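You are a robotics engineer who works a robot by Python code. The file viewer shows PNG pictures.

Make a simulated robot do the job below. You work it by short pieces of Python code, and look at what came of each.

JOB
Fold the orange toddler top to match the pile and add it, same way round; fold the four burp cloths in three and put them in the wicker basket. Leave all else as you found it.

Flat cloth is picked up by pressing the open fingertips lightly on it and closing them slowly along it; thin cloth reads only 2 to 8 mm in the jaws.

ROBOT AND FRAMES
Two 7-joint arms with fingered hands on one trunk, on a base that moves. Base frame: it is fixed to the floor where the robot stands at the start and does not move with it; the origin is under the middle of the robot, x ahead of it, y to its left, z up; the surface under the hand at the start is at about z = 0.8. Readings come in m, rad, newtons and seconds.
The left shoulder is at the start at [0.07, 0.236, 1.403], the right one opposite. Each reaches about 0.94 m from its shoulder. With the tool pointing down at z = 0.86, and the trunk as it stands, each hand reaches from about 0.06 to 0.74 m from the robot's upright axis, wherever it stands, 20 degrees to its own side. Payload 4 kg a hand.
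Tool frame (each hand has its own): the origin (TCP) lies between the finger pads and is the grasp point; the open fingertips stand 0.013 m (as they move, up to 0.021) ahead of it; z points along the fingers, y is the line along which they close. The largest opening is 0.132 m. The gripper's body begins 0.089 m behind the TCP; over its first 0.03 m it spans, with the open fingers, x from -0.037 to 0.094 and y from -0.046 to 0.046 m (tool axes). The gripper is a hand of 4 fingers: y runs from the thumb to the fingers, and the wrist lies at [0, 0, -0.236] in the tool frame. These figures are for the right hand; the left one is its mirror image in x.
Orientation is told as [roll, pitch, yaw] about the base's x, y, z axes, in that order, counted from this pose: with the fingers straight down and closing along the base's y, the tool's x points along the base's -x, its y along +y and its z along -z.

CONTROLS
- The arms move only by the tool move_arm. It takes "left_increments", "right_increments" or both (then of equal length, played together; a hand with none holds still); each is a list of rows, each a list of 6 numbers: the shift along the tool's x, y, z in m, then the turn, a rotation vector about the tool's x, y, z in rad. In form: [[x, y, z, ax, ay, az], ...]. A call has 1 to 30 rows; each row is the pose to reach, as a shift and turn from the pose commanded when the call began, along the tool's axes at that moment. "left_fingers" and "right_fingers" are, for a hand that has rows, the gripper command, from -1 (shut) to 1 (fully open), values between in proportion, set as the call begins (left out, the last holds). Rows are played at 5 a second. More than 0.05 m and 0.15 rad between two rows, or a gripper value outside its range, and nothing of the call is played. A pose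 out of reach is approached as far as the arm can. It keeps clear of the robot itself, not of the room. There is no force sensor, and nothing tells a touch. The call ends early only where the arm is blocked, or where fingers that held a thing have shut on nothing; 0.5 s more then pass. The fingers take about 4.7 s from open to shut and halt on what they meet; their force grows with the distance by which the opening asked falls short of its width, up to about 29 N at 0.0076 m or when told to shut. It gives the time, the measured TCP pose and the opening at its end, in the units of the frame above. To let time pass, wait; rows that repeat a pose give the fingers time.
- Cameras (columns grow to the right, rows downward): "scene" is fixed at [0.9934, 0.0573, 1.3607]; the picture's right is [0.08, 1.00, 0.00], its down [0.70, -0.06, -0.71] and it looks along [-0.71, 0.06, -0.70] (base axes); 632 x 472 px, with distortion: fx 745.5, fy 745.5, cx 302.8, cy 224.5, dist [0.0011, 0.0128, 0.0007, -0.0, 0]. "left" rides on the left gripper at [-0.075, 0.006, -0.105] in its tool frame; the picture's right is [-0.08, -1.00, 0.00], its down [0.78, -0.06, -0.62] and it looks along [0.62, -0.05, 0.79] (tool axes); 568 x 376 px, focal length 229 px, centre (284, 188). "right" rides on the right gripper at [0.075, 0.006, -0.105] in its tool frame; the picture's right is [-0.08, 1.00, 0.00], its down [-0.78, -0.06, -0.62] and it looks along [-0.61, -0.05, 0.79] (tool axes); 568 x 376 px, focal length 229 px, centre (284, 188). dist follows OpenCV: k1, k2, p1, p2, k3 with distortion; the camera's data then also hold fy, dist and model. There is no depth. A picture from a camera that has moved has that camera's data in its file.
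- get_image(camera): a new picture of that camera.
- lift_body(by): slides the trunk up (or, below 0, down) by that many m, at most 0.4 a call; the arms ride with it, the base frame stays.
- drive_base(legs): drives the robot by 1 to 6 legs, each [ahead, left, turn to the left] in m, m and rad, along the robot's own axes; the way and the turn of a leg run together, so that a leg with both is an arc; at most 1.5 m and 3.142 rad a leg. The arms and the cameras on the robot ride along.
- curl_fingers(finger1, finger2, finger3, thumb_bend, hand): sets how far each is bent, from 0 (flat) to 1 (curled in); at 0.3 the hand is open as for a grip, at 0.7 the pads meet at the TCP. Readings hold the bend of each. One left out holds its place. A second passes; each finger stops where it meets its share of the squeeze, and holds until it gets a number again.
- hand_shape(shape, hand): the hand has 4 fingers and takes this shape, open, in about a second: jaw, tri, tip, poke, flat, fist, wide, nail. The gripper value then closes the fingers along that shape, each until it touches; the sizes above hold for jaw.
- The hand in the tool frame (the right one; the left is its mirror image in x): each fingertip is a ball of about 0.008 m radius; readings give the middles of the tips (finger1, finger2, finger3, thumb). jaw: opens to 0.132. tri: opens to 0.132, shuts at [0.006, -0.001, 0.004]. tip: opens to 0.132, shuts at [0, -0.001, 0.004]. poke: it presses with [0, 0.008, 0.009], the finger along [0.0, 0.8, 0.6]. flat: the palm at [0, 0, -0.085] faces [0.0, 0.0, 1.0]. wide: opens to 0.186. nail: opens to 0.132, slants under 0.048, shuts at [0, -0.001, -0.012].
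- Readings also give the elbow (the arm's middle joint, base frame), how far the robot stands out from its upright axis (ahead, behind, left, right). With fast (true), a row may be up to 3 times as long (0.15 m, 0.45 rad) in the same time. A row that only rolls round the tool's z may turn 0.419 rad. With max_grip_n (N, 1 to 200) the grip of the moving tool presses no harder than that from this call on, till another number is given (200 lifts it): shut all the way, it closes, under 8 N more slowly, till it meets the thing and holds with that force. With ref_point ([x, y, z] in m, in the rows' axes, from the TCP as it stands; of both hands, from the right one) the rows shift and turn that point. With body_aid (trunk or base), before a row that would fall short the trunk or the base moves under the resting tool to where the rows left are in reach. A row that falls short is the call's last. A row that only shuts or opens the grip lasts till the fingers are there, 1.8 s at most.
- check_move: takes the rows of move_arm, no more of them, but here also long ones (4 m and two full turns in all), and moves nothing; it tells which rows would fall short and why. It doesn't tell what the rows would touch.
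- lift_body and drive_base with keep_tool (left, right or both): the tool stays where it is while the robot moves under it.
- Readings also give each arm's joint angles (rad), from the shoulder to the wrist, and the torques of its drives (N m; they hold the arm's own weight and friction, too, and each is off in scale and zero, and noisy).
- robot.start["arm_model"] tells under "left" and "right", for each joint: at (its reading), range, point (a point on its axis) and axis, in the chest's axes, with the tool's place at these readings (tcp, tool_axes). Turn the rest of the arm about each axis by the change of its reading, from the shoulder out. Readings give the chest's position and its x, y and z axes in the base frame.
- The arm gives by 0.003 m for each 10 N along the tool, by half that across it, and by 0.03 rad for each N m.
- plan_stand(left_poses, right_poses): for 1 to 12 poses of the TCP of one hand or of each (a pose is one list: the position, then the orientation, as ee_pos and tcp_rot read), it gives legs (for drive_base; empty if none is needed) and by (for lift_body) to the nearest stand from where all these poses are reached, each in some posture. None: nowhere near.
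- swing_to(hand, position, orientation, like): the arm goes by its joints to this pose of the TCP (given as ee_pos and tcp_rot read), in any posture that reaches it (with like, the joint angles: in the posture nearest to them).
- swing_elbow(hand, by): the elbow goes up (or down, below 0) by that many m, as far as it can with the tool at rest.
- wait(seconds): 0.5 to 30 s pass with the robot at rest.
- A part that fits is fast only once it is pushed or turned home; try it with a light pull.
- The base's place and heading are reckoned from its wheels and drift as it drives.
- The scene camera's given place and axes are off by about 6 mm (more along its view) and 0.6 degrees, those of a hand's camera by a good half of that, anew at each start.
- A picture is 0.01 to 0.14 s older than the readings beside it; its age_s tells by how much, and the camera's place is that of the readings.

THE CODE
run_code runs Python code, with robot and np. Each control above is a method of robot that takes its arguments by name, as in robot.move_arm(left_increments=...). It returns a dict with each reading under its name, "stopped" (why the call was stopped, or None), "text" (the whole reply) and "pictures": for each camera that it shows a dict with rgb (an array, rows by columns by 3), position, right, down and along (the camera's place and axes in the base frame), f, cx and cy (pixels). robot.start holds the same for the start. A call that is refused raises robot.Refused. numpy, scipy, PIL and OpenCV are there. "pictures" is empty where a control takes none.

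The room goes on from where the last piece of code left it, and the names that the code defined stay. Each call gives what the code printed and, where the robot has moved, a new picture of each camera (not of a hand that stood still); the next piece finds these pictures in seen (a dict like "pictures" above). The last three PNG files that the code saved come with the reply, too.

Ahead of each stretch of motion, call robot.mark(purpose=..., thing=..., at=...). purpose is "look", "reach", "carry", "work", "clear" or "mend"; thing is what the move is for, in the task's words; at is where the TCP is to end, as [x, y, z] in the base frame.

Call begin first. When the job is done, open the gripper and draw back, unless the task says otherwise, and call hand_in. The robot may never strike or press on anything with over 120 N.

Request:
begin()

```text
The code runs in /workdir/runs/start0.
time_s: 0.0
left_ee_pos: [0.3965, 0.2752, 0.9962]
left_tcp_rot: [-0.003, 0.005, -0.005]
left_gripper_width: 0.1319
left_shape: jaw
left_bend: [0.3, 0.3, 0.3, 0.3]
left_fingertips: [[-0.0229, 0.0737, 0.0053], [-0.0005, 0.0736, 0.0048], [0.0229, 0.0749, 0.0055], [-0.0005, -0.0752, 0.0037]]
left_joint angles: [1.667, 1.002, -2.026, 2.18, -1.23, -0.164, -2.011]
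left_joint torques: [15.79, -2.29, 8.82, 2.47, -0.01, 0.02, -0.25]
left_elbow: [0.2809, 0.5132, 1.409]
right_ee_pos: [0.4791, -0.0644, 0.9515]
right_tcp_rot: [-0.002, 0.005, 0.0]
right_gripper_width: 0.1319
right_shape: jaw
right_bend: [0.3, 0.3, 0.3, 0.3]
right_fingertips: [[0.0234, 0.0731, 0.0053], [0.0, 0.0746, 0.0058], [-0.0226, 0.0737, 0.0052], [-0.0004, -0.0743, 0.0044]]
right_joint angles: [0.173, -0.131, -0.314, 1.791, -0.164, -2.004, -1.089]
right_joint torques: [11.1, -5.25, -0.94, 8.47, 0.06, -0.01, 0.07]
right_elbow: [0.1581, -0.181, 1.0699]
trunk travel left (down, up): [-0.882, 0.058]
robot x, y, heading: [0.0006, 0.0014, -0.0]
stands out: [0.53, 0.29, 0.59, 0.3]
chest position: [0.0039, 0.0018, 1.4025]
chest axes: [[1.0, 0.0, -0.0029], [0.0, 1.0, -0.0013], [0.0029, 0.0013, 1.0]]
at 0 s; pictures: scene, right, left
```

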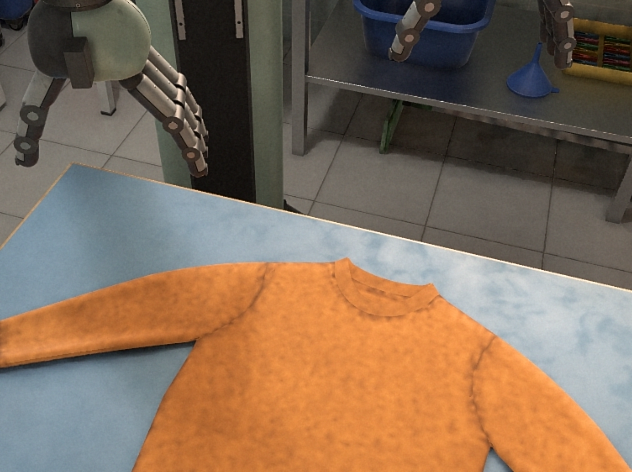

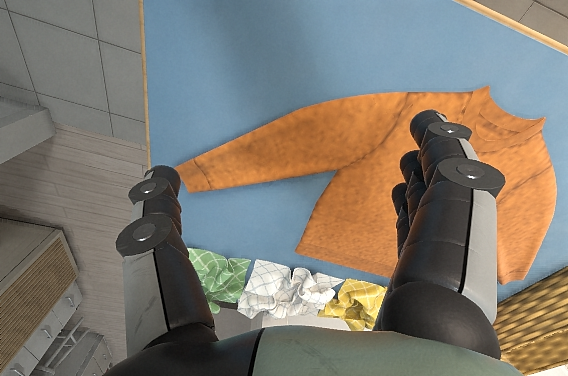

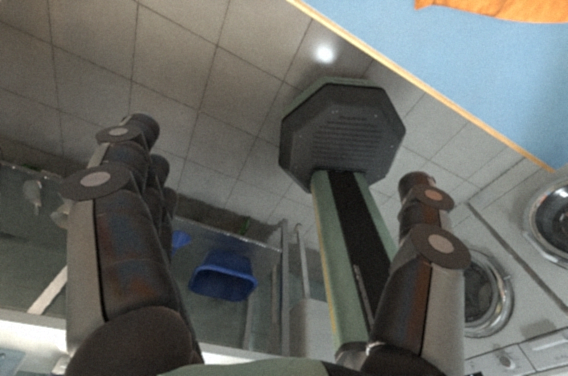

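```python
import json, cv2
from PIL import Image
s=robot.start
print(s.keys())
for k,v in s['pictures'].items():
    print(k,{a:(b if a!='rgb' else b.shape) for a,b in v.items()})
print(s['arm_model'])
for k,v in s['pictures'].items():
    Image.fromarray(v['rgb']).resize((v['rgb'].shape[1]*2,v['rgb'].shape[0]*2),Image.LANCZOS).save(f'{k}0.png')
```

```text
dict_keys(['stopped', 'text', 'time_s', 'left_ee_pos', 'left_tcp_rot', 'left_gripper_width', 'left_shape', 'left_bend', 'left_fingertips', 'left_joint angles', 'left_joint torques', 'left_elbow', 'right_ee_pos', 'right_tcp_rot', 'right_gripper_width', 'right_shape', 'right_bend', 'right_fingertips', 'right_joint angles', 'right_joint torques', 'right_elbow', 'trunk travel left (down, up)', 'robot x, y, heading', 'stands out', 'chest position', 'chest axes', 'pictures', 'arm_model'])
scene {'position': array([0.9934, 0.0573, 1.3607]), 'right': array([0.0794, 0.9968, 0.    ]), 'down': array([ 0.6986, -0.0557, -0.7134]), 'along': array([-0.7111,  0.0567, -0.7008]), 'f': 745.5, 'cx': 302.8, 'cy': 224.5, 'fy': 745.5, 'dist': array([ 0.0011,  0.0128,  0.0007, -0.    ,  0.    ]), 'model': 'radial', 'age_s': 0.065, 'rgb': (472, 632, 3)}
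right {'position': array([ 0.4058, -0.0583,  1.0567]), 'right': array([ 0.078,  0.997, -0.   ]), 'down': array([ 0.7884, -0.0617,  0.612 ]), 'along': array([ 0.6102, -0.0477, -0.7908]), 'f': 228.7, 'cx': 284.0, 'cy': 188.0, 'age_s': 0.039, 'rgb': (376, 568, 3)}
left {'position': array([0.4722, 0.2811, 1.1012]), 'right': array([ 7.100e-02, -9.974e-01,  9.000e-04]), 'down': array([-0.7812, -0.055 ,  0.6218]), 'along': array([-0.6203, -0.0448, -0.7832]), 'f': 228.7, 'cx': 284.0, 'cy': 188.0, 'age_s': 0.027, 'rgb': (376, 568, 3)}
{'left': {'at': [1.66661, 1.00164, -2.02598, 2.17939, -1.23011, -0.16389, -2.01062], 'range': [[-1.15192, 2.96706], [-0.40143, 2.56563], [-2.56563, 2.56563], [0.03491, 2.51327], [-1.46608, 1.46608], [-2.00713, 2.00713], [-3.00197, 3.00197]], 'point': [[0.066, 0.1604, 0.0007], [0.066, 0.2337, 0.0008], [0.1219, 0.3214, 0.0064], [0.2772, 0.5111, 0.0082], [0.4025, 0.278, -0.0892], [0.3908, 0.2726, -0.1666], [0.3908, 0.2726, -0.2216]], 'axis': [[0.0, -1.0, -0.0013], [-0.0985, -0.0013, 0.9951], [-0.5363, -0.8423, -0.0542], [-0.2801, 0.2382, -0.93], [-0.8952, -0.4146, 0.1634], [-0.4203, 0.9074, -0.0004], [0.0001, 0.0005, 1.0]], 'slides': [False, False, False, False, False, False, False], 'tcp': [0.3908, 0.2725, -0.403], 'tool_axes': [[-1.0, 0.006, 0.0001], [0.006, 1.0, -0.0005], [-0.0001, -0.0005, -1.0]]}, 'right': {'at': [0.17279, -0.13073, -0.31398, 1.79088, -0.16319, -2.00294, -1.08978], 'range': [[-1.15192, 2.96706], [-0.40143, 2.56563], [-2.56563, 2.56563], [0.03491, 2.51327], [-1.46608, 1.46608], [-2.00713, 2.00713], [-3.00197, 3.00197]], 'point': [[0.066, -0.1641, 0.0003], [0.066, -0.2374, 0.0002], [0.084, -0.2237, -0.1016], [0.1553, -0.1821, -0.3324], [0.4106, -0.1003, -0.2448], [0.4737, -0.0674, -0.2119], [0.4737, -0.0673, -0.2669]], 'axis': [[0.0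, -1.0, -0.0013], [-0.9846, 0.0002, -0.1748], [0.1733, 0.1316, -0.976], [0.3257, -0.9429, -0.0693], [0.3719, 0.1952, -0.9075], [0.4626, -0.8866, -0.0011], [0.0007, 0.0016, -1.0]], 'slides': [False, False, False, False, False, False, False], 'tcp': [0.4739, -0.0671, -0.4482], 'tool_axes': [[-1.0, 0.0, -0.0007], [0.0, 1.0, 0.0016], [0.0007, 0.0016, -1.0]]}}
at 0 s; pictures: scene0.png, right0.png, left0.png
```

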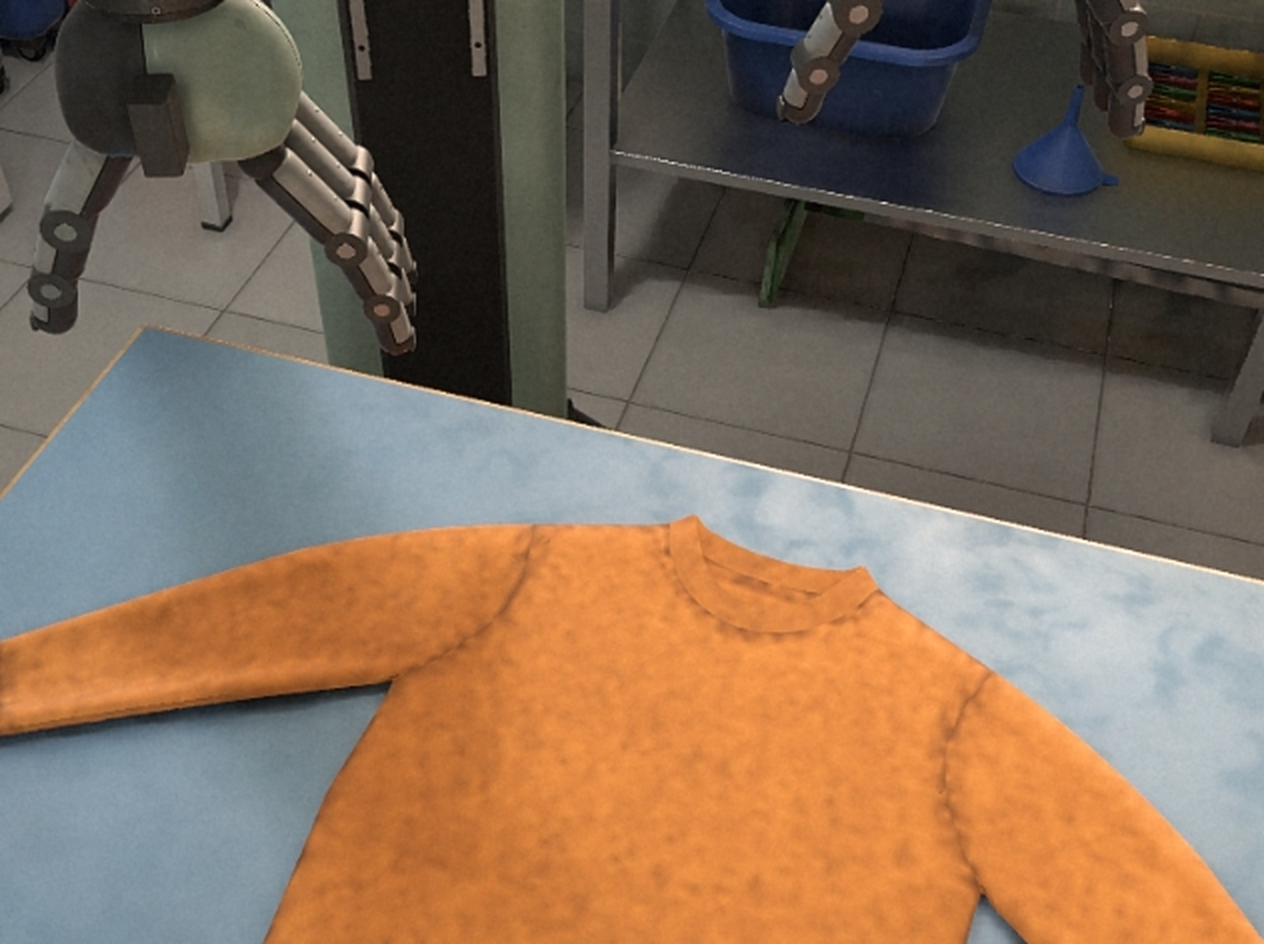

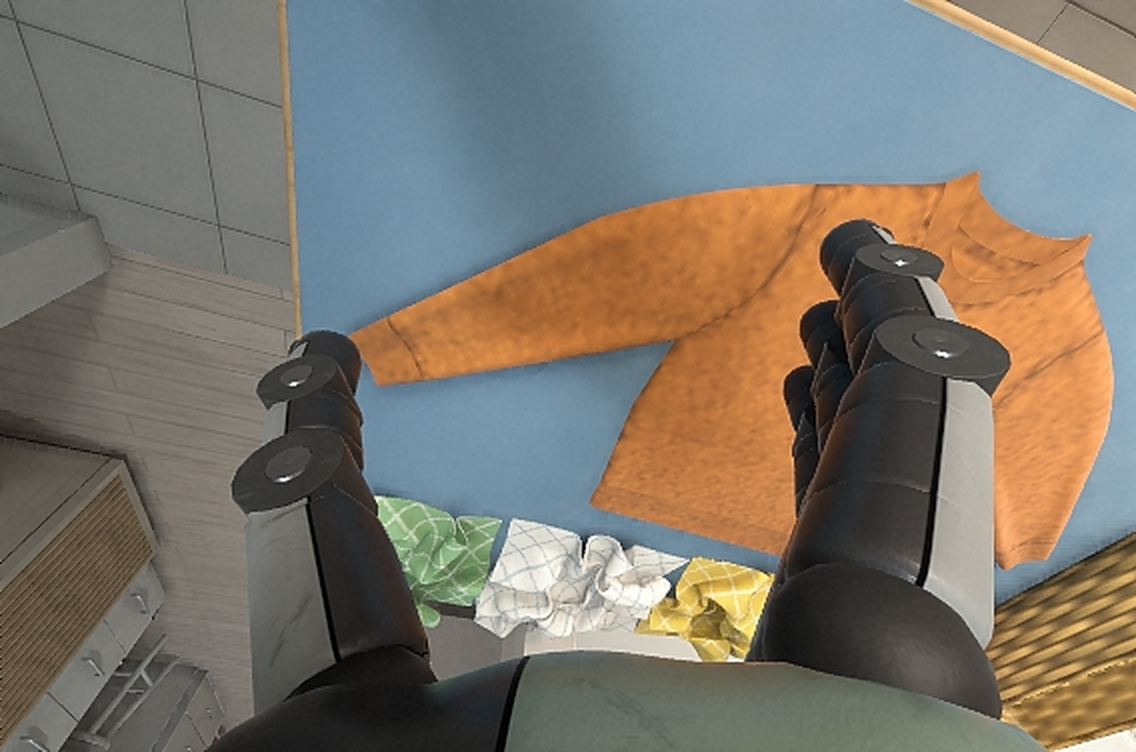

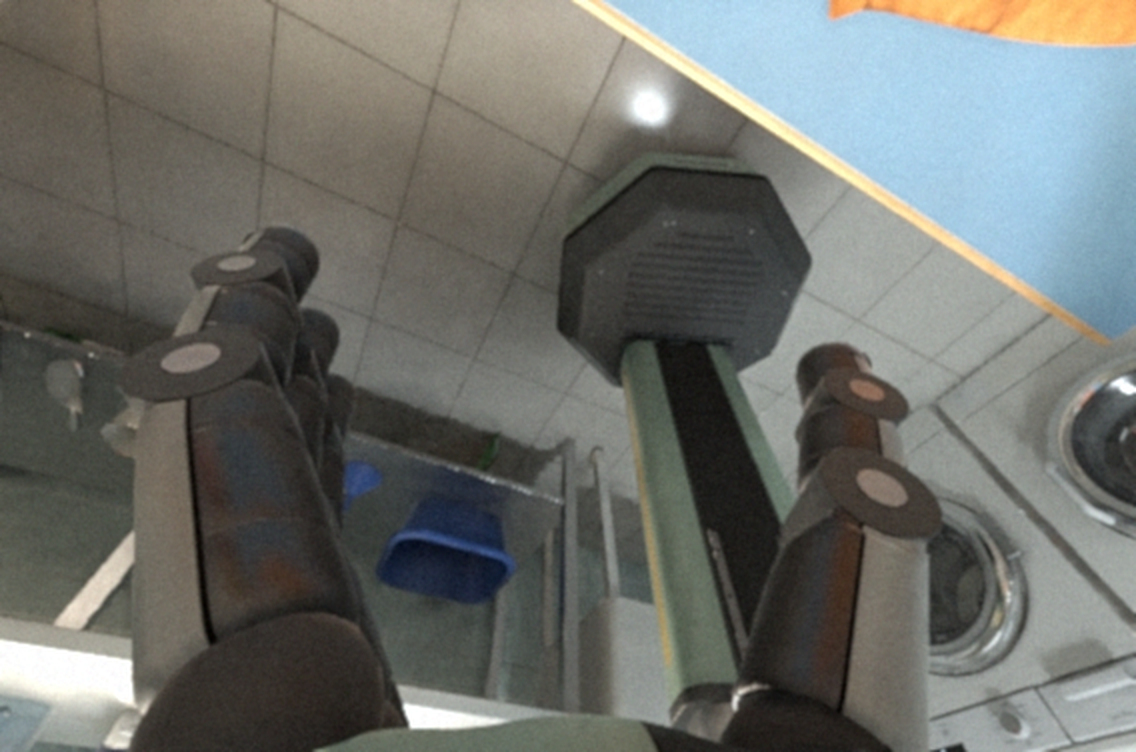

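```python
from scipy.spatial.transform import Rotation as Rot
from PIL import ImageDraw
ZT=0.8
def ray(c,u,v):
    x=(u-c['cx'])/c['f']; y=(v-c['cy'])/c.get('fy',c['f'])
    if 'dist' in c:
        p=cv2.undistortPoints(np.array([[[u,v]]],float),np.array([[c['f'],0,c['cx']],[0,c.get('fy',c['f']),c['cy']],[0,0,1]]),np.array(c['dist']))[0,0]; x,y=p
    d=np.array(c['along'])+x*np.array(c['right'])+y*np.array(c['down'])
    return d/np.linalg.norm(d)
def px2w(c,u,v,z=None):
    z=ZT if z is None else z
    d=ray(c,u,v); p=np.array(c['position']); return p+d*(z-p[2])/d[2]
def w2px(c,P):
    P=np.asarray(P,float); d=P-np.array(c['position'])
    Z=d@np.array(c['along']); x=d@np.array(c['right'])/Z; y=d@np.array(c['down'])/Z
    if 'dist' in c:
        k1,k2,p1,p2,k3=c['dist']; r2=x*x+y*y; f=1+k1*r2+k2*r2**2+k3*r2**3
        x,y=x*f+2*p1*x*y+p2*(r2+2*x*x), y*f+p1*(r2+2*y*y)+2*p2*x*y
    u=c['cx']+c['f']*x; v=c['cy']+c.get('fy',c['f'])*y
    u=np.where(Z>0.01,u,-1e4); v=np.where(Z>0.01,v,-1e4)
    return np.stack([u,v],-1)
def tri(obs):
    A=np.zeros((3,3)); b=np.zeros(3)
    for c,u,v in obs:
        d=ray(c,u,v); M=np.eye(3)-np.outer(d,d); A+=M; b+=M@np.array(c['position'])
    P=np.linalg.solve(A,b)
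    return P,[np.round(w2px(c,P)-[u,v],1) for c,u,v in obs]
def ortho(c,xr=(0.2,1.4),yr=(-0.6,0.8),z=None,res=0.0015,grid=0.1,fn=None):
    z=ZT if z is None else z
    xs=np.arange(xr[1],xr[0],-res); ys=np.arange(yr[1],yr[0],-res)
    X,Y=np.meshgrid(xs,ys,indexing='ij')
    uv=w2px(c,np.stack([X,Y,np.full_like(X,z)],-1)).astype(np.float32)
    im=cv2.remap(c['rgb'],uv[...,0],uv[...,1],cv2.INTER_CUBIC)
    I=Image.fromarray(im); D=ImageDraw.Draw(I,'RGBA')
    if grid:
        for x in np.arange(np.ceil(xr[0]/grid)*grid,xr[1],grid):
            r=(xr[1]-x)/res; D.line([(0,r),(I.width,r)],fill=(255,255,255,70)); D.text((2,r),f'{x:.2f}',fill=(255,255,0))
        for y in np.arange(np.ceil(yr[0]/grid)*grid,yr[1],grid):
            r=(yr[1]-y)/res; D.line([(r,0),(r,I.height)],fill=(255,255,255,70)); D.text((r,2),f'{y:.2f}',fill=(255,255,0))
    if fn: I.save(fn)
    return I
P0=s['pictures']
for k in P0: ortho(P0[k],fn=f'o_{k}.png')
print(tri([(P0['scene'],347,258),(P0['right'],488,86)]))
print(tri([(P0['scene'],431,284),(P0['right'],545,117)]))
print(tri([(P0['scene'],196,341),(P0['right'],338,170)]))
print(tri([(P0['scene'],431,284),(P0['left'],416,9)]))
print(tri([(P0['scene'],72,164),(P0['left'],553,172)]))
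```

```text
(array([0.48294376, 0.14380589, 0.80762722]), [array([ 0.9, -0.8]), array([-1.5,  0.4])])
(array([0.52215474, 0.22250505, 0.80626412]), [array([ 1.2, -1.4]), array([-2.4,  0.5])])
(array([ 0.57472273, -0.00420334,  0.80745574]), [array([ 3.4, -1. ]), array([-2.4,  0.6])])
(array([0.50386396, 0.1901382 , 0.82477192]), [array([-32.8, -25.9]), array([-26.5, -39.1])])
(array([ 0.29785428, -0.16012519,  0.79901785]), [array([-0.7, -1.7]), array([-0.9, -1.2])])
at 0 s; pictures: o_scene.png, o_right.png, o_left.png
```

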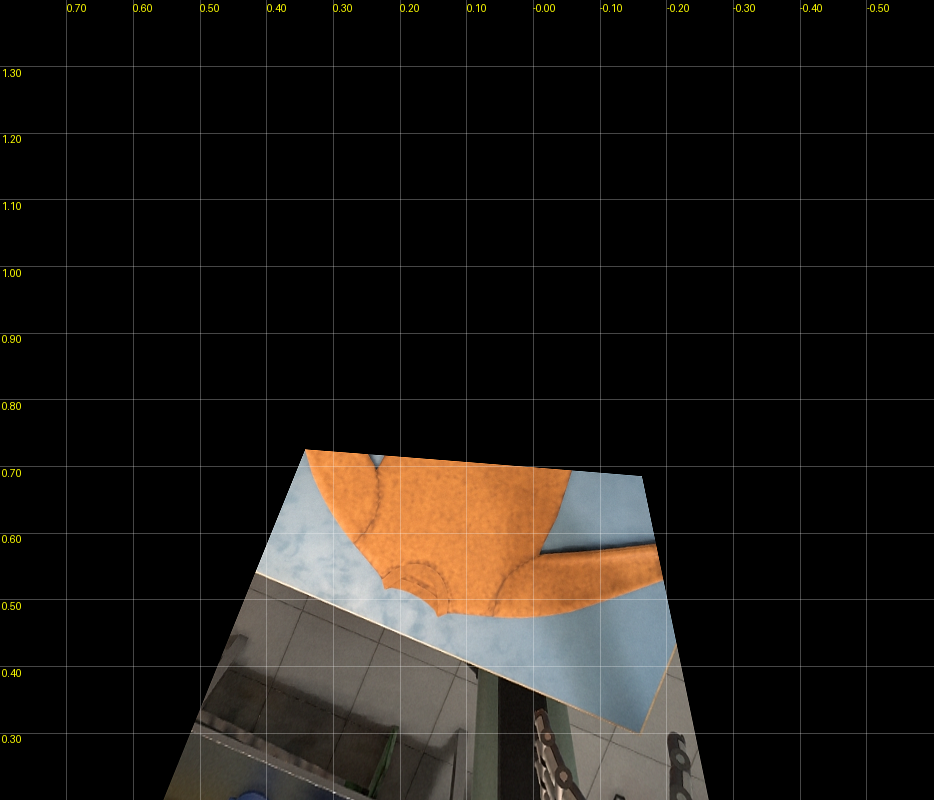

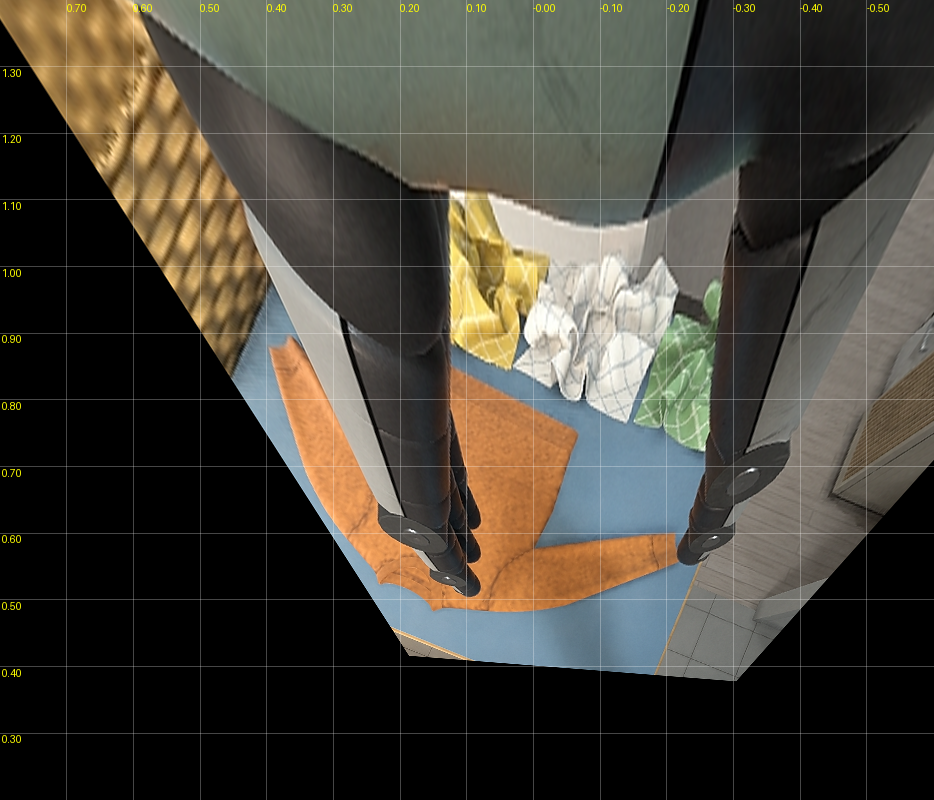

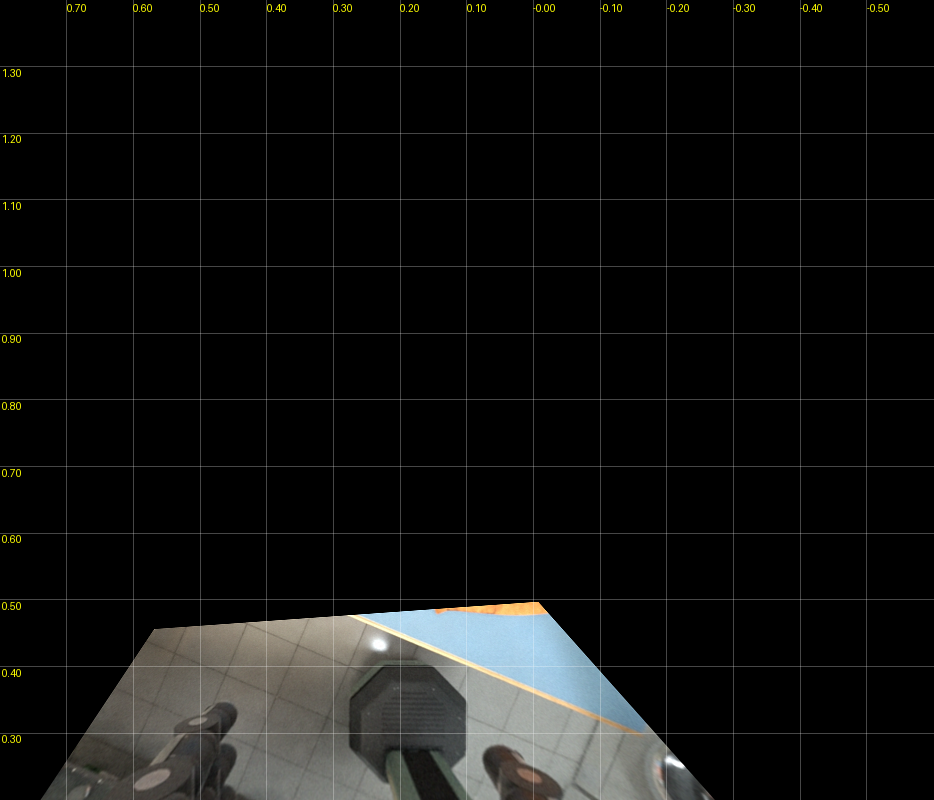

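```python
from scipy.spatial.transform import Slerp
R0=np.diag([-1.,1,-1])
def rpy2R(r): return Rot.from_euler('xyz',r).as_matrix()@R0
def R2rpy(R): return Rot.from_matrix(R@R0.T).as_euler('xyz')
last=dict(s)
CMD={h:(np.array(s[h+'_ee_pos'],float),rpy2R(s[h+'_tcp_rot'])) for h in('left','right')}
def meas(h,r=None):
    r=r or last
    return np.array(r[h+'_ee_pos'],float),rpy2R(r[h+'_tcp_rot'])
def sync(hs=('left','right')):
    for h in hs: CMD[h]=meas(h)
def upd(r):
    last.update({k:v for k,v in r.items() if k!='pictures'}); return r
def show(r=None,hs=('left','right')):
    r=r or last
    print('t',r['time_s'],'stopped',r['stopped'],'base',r.get('robot x, y, heading'),'chest',r.get('chest position'))
    for h in hs:
        if h+'_ee_pos' in r: print(h,r[h+'_ee_pos'],r[h+'_tcp_rot'],'w',r[h+'_gripper_width'],'cmd-meas',np.round(CMD[h][0]-np.array(r[h+'_ee_pos']),4),'q',r[h+'_joint angles'],'elb',r[h+'_elbow'])
def rel(h,poses):
    p0,Rc=CMD[h]
    return [list(map(float,np.r_[Rc.T@(p-p0),Rot.from_matrix(Rc.T@R).as_rotvec()])) for p,R in poses]
def seg(a,b,n):
    sl=Slerp([0,1],Rot.from_matrix([a[1],b[1]]))
    return [(a[0]+(b[0]-a[0])*t,sl(t).as_matrix()) for t in np.linspace(0,1,n+1)[1:]]
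def nsteps(a,b,dp=0.045,dr=0.135):
    return max(1,int(np.ceil(max(np.linalg.norm(b[0]-a[0])/dp,Rot.from_matrix(a[1].T@b[1]).magnitude()/dr))))
def path(h,wps,dp=0.045,dr=0.135):
    a=CMD[h]; out=[]
    for b in wps:
        b=(np.array(b[0],float),b[1]); out+=seg(a,b,nsteps(a,b,dp,dr)); a=b
    return out
def play(L=None,R=None,lf=None,rf=None,**kw):
    n=max(len(L or []),len(R or []))
    P={}
    if L: P['left']=list(L)+[L[-1]]*(n-len(L))
    if R: P['right']=list(R)+[R[-1]]*(n-len(R))
    F={'left':lf,'right':rf}
    for i in range(0,n,30):
        a=dict(kw)
        for h in P:
            a[h+'_increments']=rel(h,P[h][i:i+30])
            if F[h] is not None and i==0: a[h+'_fingers']=float(F[h])
        r=upd(robot.move_arm(**a))
        for h in P: CMD[h]=P[h][i:i+30][-1]
        if r['stopped']:
            print('STOPPED',r['stopped']); print(r['text'][:600]); sync(P.keys()); break
    return r
def check(L=None,R=None):
    a={}
    n=max(len(L or []),len(R or []))
    if L: a['left_increments']=rel('left',list(L)+[L[-1]]*(n-len(L)))
    if R: a['right_increments']=rel('right',list(R)+[R[-1]]*(n-len(R)))
    r=robot.check_move(**a); return r
d=np.radians
Lp=path('left',[((0.50,0.45,1.33),rpy2R([0,d(-62),d(-5)]))])
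r=check(L=Lp); print(len(Lp),r['text'])
ortho(P0['left'],xr=(-0.6,0.8),yr=(-0.7,0.7),z=0.0,fn='floor.png')
```

```text
9 every row is in reach
left fingertips at the last pose, as now bent (base frame): [[0.521, 0.521, 1.349], [0.51, 0.522, 1.329], [0.499, 0.523, 1.309], [0.496, 0.372, 1.329]]
at 0 s; pictures: scene, floor.png
```

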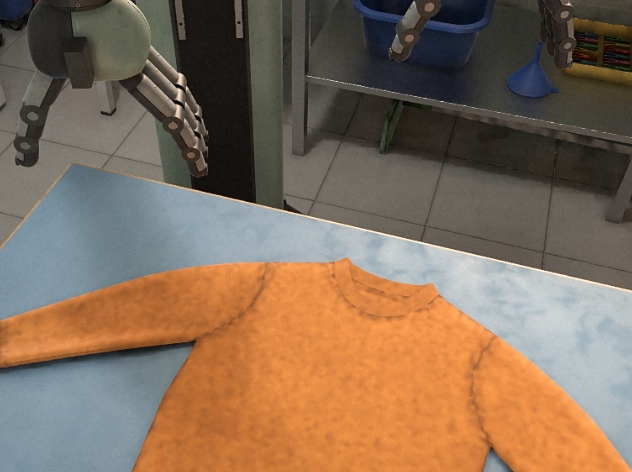

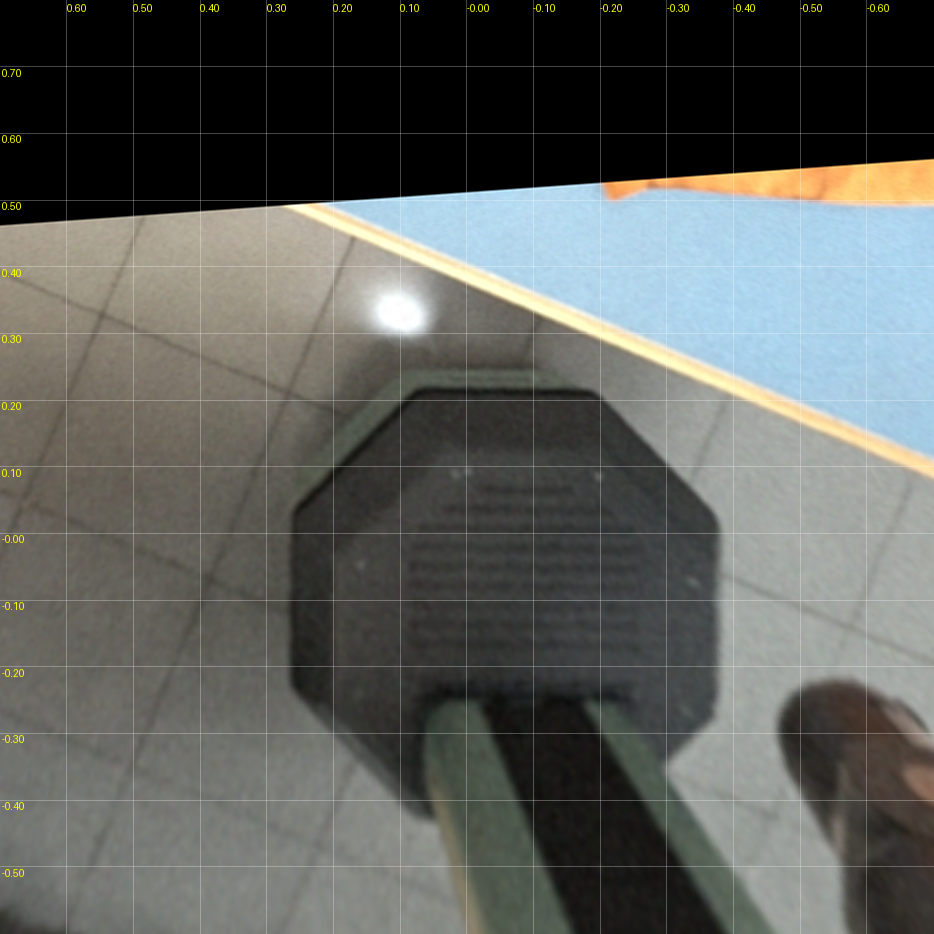

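```python
robot.mark(purpose="look",thing="the pile and the wicker basket",at=[0.50,0.45,1.33])
r=play(L=Lp); show()
print(r['pictures'].keys())
def big(c,fn,k=2,box=None):
    I=Image.fromarray(c['rgb'])
    if box: I=I.crop(box)
    I.resize((int(I.width*k),int(I.height*k)),Image.LANCZOS).save(fn)
c=robot.get_image(camera='left')['pictures']['left']; V1=c
big(c,'a.png'); ortho(c,xr=(0.2,1.7),yr=(-0.5,1.5),res=0.0017,fn='b.png')
```

```text
t 2.9 stopped None base [0.0006, 0.0014, -0.0] chest [0.0025, 0.0025, 1.4024]
left [0.4986, 0.4487, 1.331] [-0.003, -1.082, -0.086] w 0.1319 cmd-meas [ 0.0014  0.0013 -0.001 ] q [2.168, 1.936, -1.648, 2.365, -1.037, -0.173, -2.831] elb [-0.007, 0.5708, 1.3467]
right [0.479, -0.0642, 0.9519] [-0.002, 0.005, 0.0] w 0.1319 cmd-meas [ 0.0001 -0.0002 -0.0004] q [0.176, -0.131, -0.312, 1.787, -0.162, -2.004, -1.091] elb [0.159, -0.1801, 1.07]
dict_keys([])
at 3 s; pictures: scene, left, a.png, b.png
```

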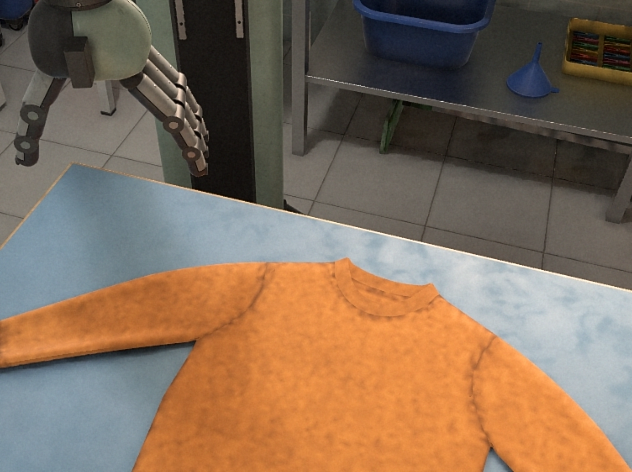

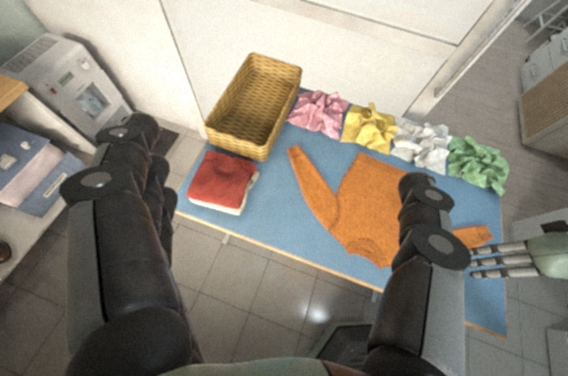

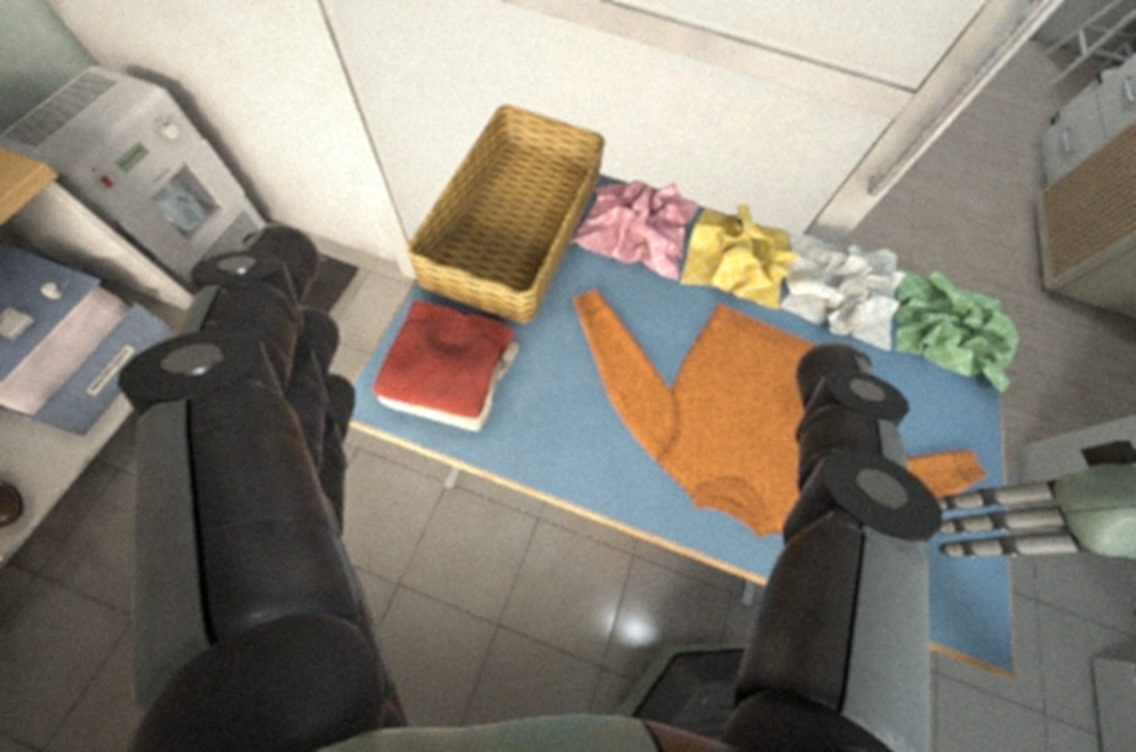

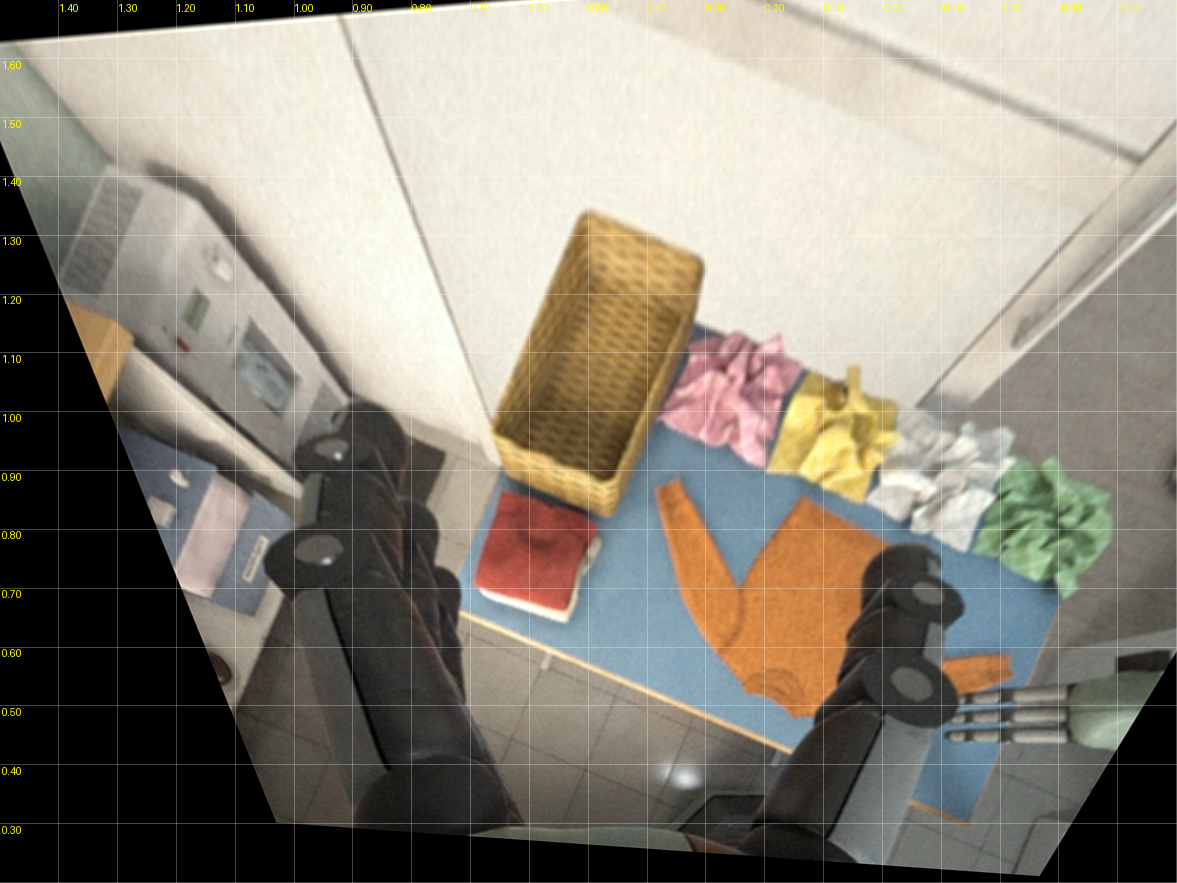

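```python
def grab(cam,n=6):
    cs=[robot.get_image(camera=cam)['pictures'][cam] for _ in range(n)]
    c=dict(cs[-1]); c['rgb']=np.clip(np.mean([x['rgb'].astype(float) for x in cs],0)+0.5,0,255).astype(np.uint8); return c
V1=grab('left',8)
TH=d(-22.7); O=np.array([0.298,-0.160,0]); RT=Rot.from_euler('z',TH).as_matrix()
def T2W(p): return np.asarray(p,float)@RT.T+O
def W2T(p): return (np.asarray(p,float)-O)@RT
def pxT(c,u,v,z=None): return W2T(px2w(c,u,v,z))
def orthoT(c,ur=(-0.1,0.75),vr=(-0.1,1.1),z=None,res=0.001,grid=0.05,fn=None,pts=None):
    z=ZT if z is None else z
    xs=np.arange(ur[1],ur[0],-res); ys=np.arange(vr[1],vr[0],-res)
    X,Y=np.meshgrid(xs,ys,indexing='ij')
    uv=w2px(c,T2W(np.stack([X,Y,np.full_like(X,z)],-1))).astype(np.float32)
    im=cv2.remap(c['rgb'],uv[...,0],uv[...,1],cv2.INTER_CUBIC)
    I=Image.fromarray(im); D=ImageDraw.Draw(I,'RGBA')
    if grid:
        for x in np.arange(np.ceil(ur[0]/grid)*grid,ur[1],grid):
            r=(ur[1]-x)/res; D.line([(0,r),(I.width,r)],fill=(255,255,255,60)); D.text((2,r),f'{x:.2f}',fill=(255,255,0))
        for y in np.arange(np.ceil(vr[0]/grid)*grid,vr[1],grid):
            r=(vr[1]-y)/res; D.line([(r,0),(r,I.height)],fill=(255,255,255,60)); D.text((r,2),f'{y:.2f}',fill=(255,255,0))
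    for p in (pts or []):
        x=(vr[1]-p[1])/res; y=(ur[1]-p[0])/res; D.ellipse([x-4,y-4,x+4,y+4],outline=(255,0,255),width=2)
    if fn: I.save(fn)
    return I
orthoT(V1,fn='a.png')
big(V1,'b.png',k=9,box=(175,135,275,230))
big(V1,'c.png',k=5.5,box=(280,75,520,205))
```

```text
at 3 s; pictures: a.png, b.png, c.png
```

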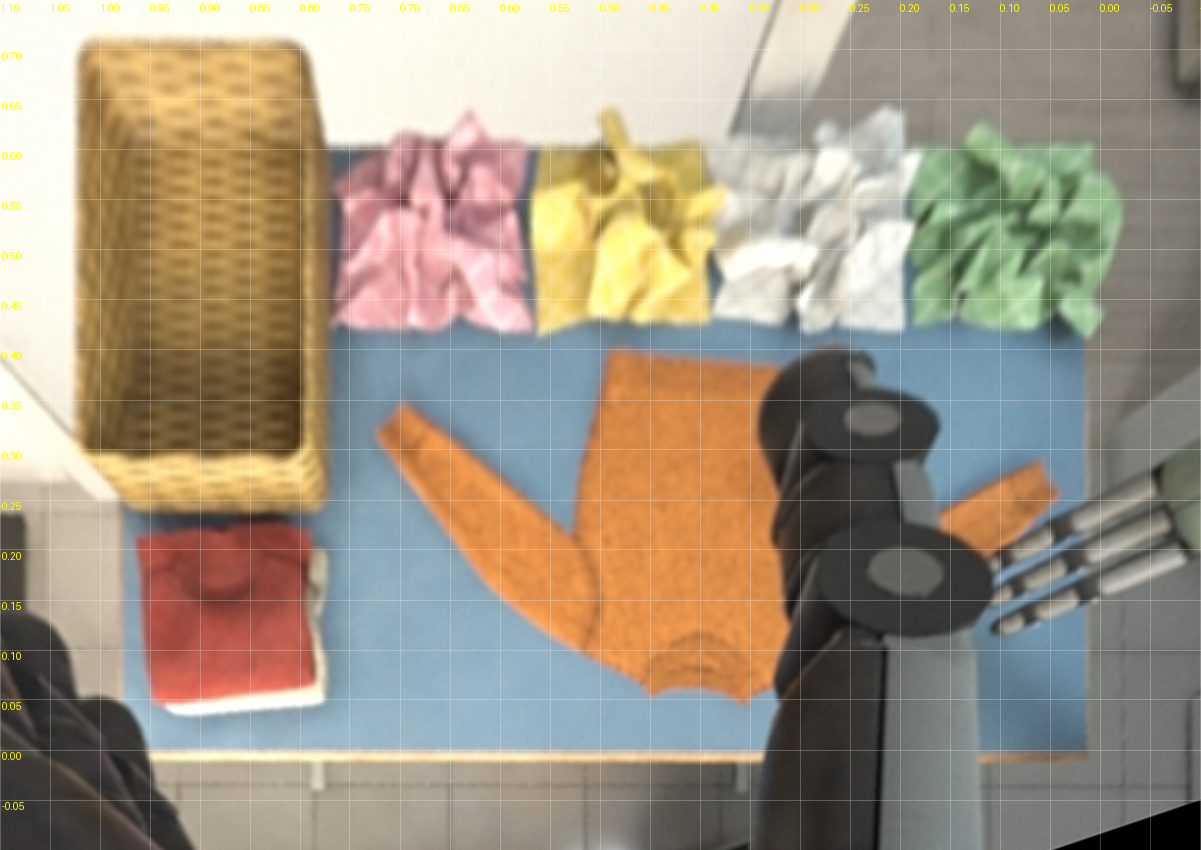

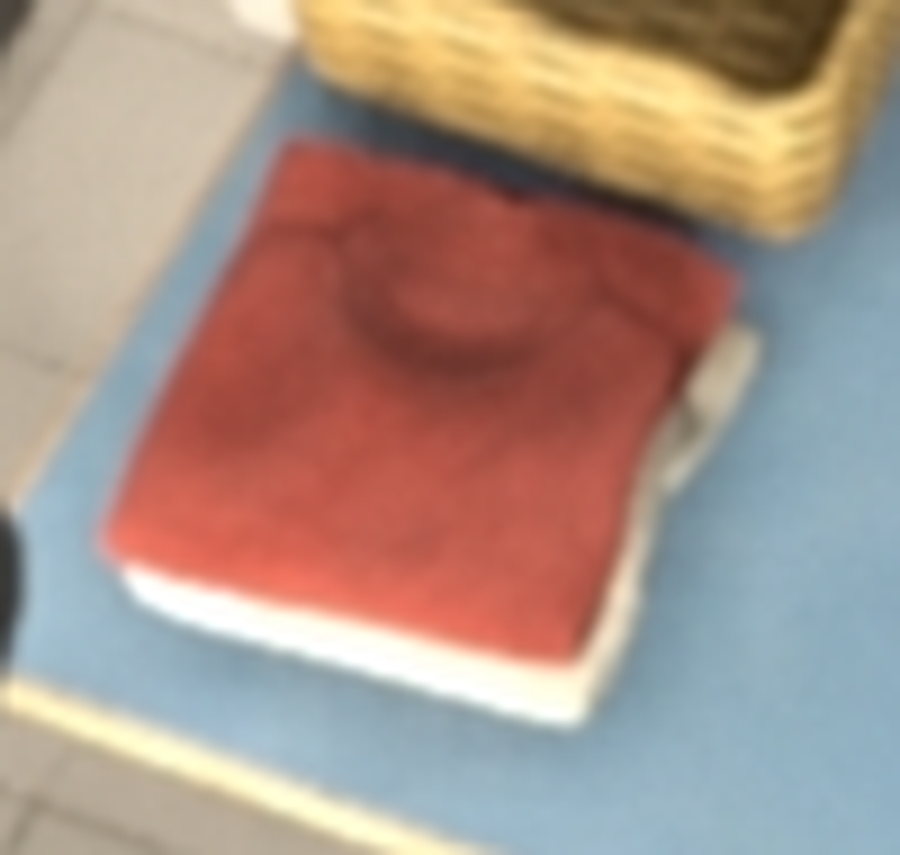

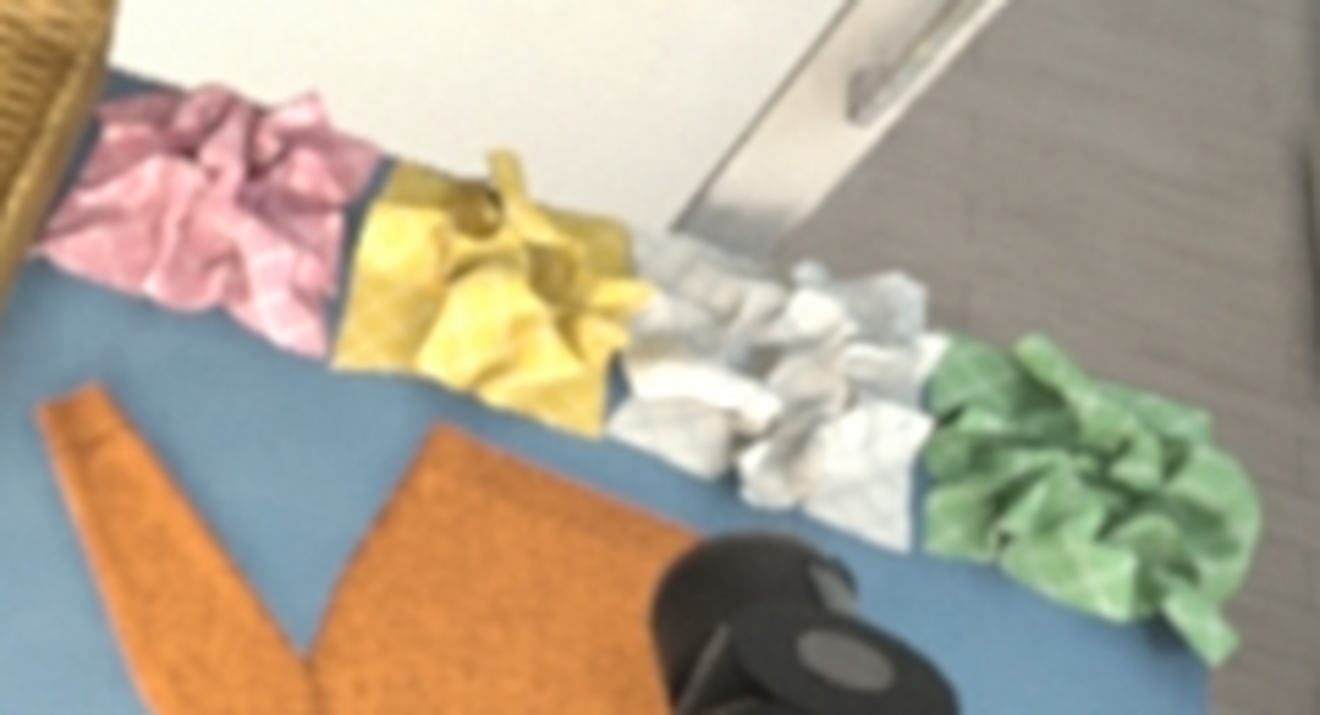

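```python
orthoT(V1,ur=(-0.8,0.4),vr=(-0.4,1.6),z=0.03,res=0.0018,grid=0.1,fn='a.png')
print(pxT(V1,224,243,0.03),pxT(V1,374,301,0.03), W2T([0,0,0]))
big(P0['scene'],'b.png',k=6,box=(300,240,470,340))
big(P0['right'],'c.png',k=5,box=(170,230,400,340))
```

```text
[0.04144227 0.9634036  0.03      ] [0.04043246 0.0307572  0.03      ] [-0.33666132  0.03260609  0.        ]
at 3 s; pictures: a.png, b.png, c.png
```

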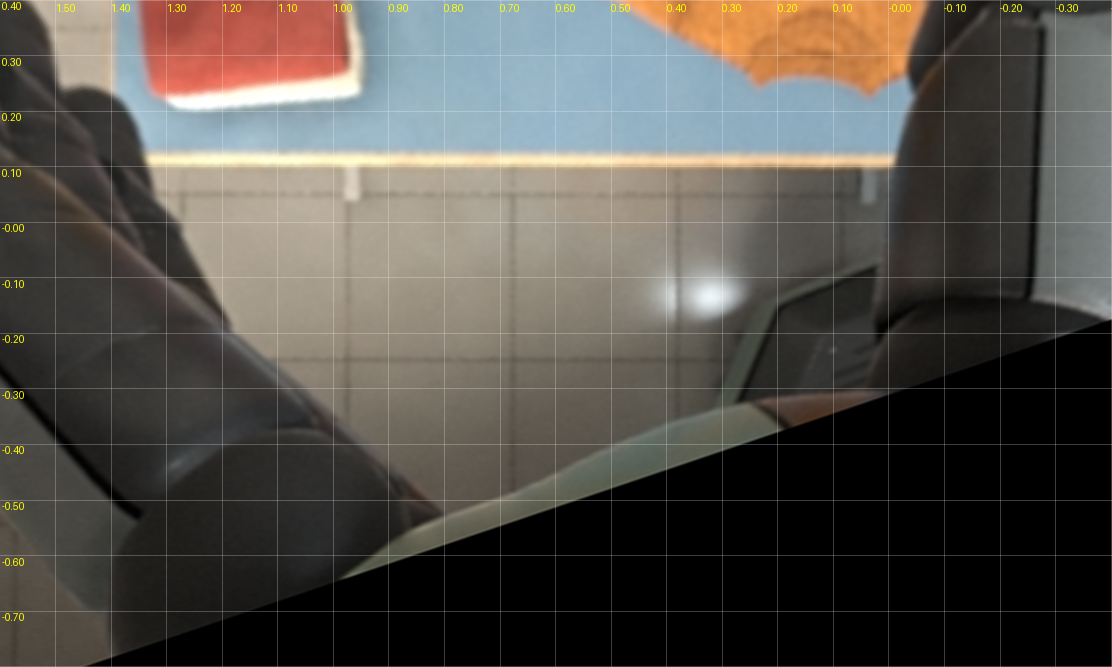

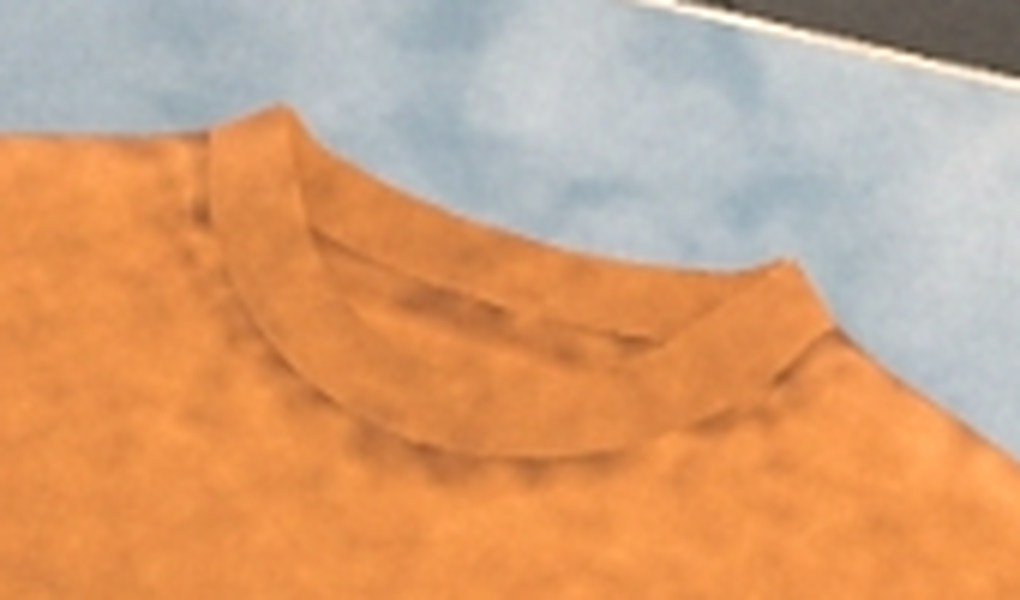

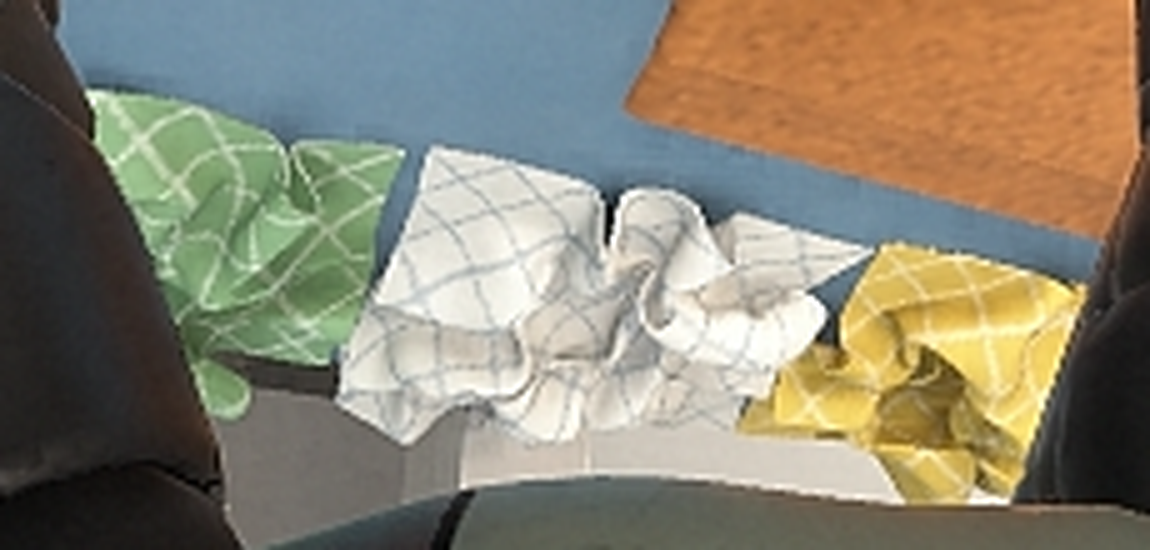

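```python
def leg_to(uT,vT,head=TH):
    x,y,h=last['robot x, y, heading']; tgt=T2W([uT,vT,0])
    dw=tgt[:2]-[x,y]; c_,s_=np.cos(h),np.sin(h); db=np.array([c_*dw[0]+s_*dw[1],-s_*dw[0]+c_*dw[1]]); th=head-h
    if abs(th)>1e-4:
        V=np.array([[np.sin(th),-(1-np.cos(th))],[1-np.cos(th),np.sin(th)]])/th; db=np.linalg.solve(V,db)
    return [float(db[0]),float(db[1]),float(th)]
lg=leg_to(-0.28,0.42); print(lg)
robot.mark(purpose="reach",thing="the orange toddler top",at=[float(x) for x in T2W([0.2,0.355,0.95])])
r=upd(robot.drive_base(legs=[lg])); sync(); show()
print(W2T([*last['robot x, y, heading'][:2],0]))
V2=grab('left',8); V2r=grab('right',4); S2=grab('scene',3)
orthoT(V2,fn='a.png'); orthoT(V2r,fn='b.png')
```

```text
[0.1323441586644747, 0.36958847150798463, -0.3961897402027128]
t 6.0 stopped stopped in leg 1: the robot was blocked; the commanded pose is now the measured one base [0.0006, 0.0014, -0.0] chest [0.0027, 0.003, 1.4031]
left [0.4995, 0.4485, 1.3305] [-0.004, -1.081, -0.086] w 0.1319 cmd-meas [0. 0. 0.] q [2.201, 1.939, -1.674, 2.365, -1.049, -0.175, -2.834] elb [-0.0052, 0.5709, 1.3439]
right [0.4793, -0.0639, 0.9518] [-0.002, 0.005, 0.0] w 0.1319 cmd-meas [0. 0. 0.] q [0.187, -0.096, -0.363, 1.787, -0.052, -2.0, -1.15] elb [0.1629, -0.1911, 1.07]
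[-0.33664806  0.03412919  0.        ]
at 6 s; pictures: scene, a.png, b.png
```

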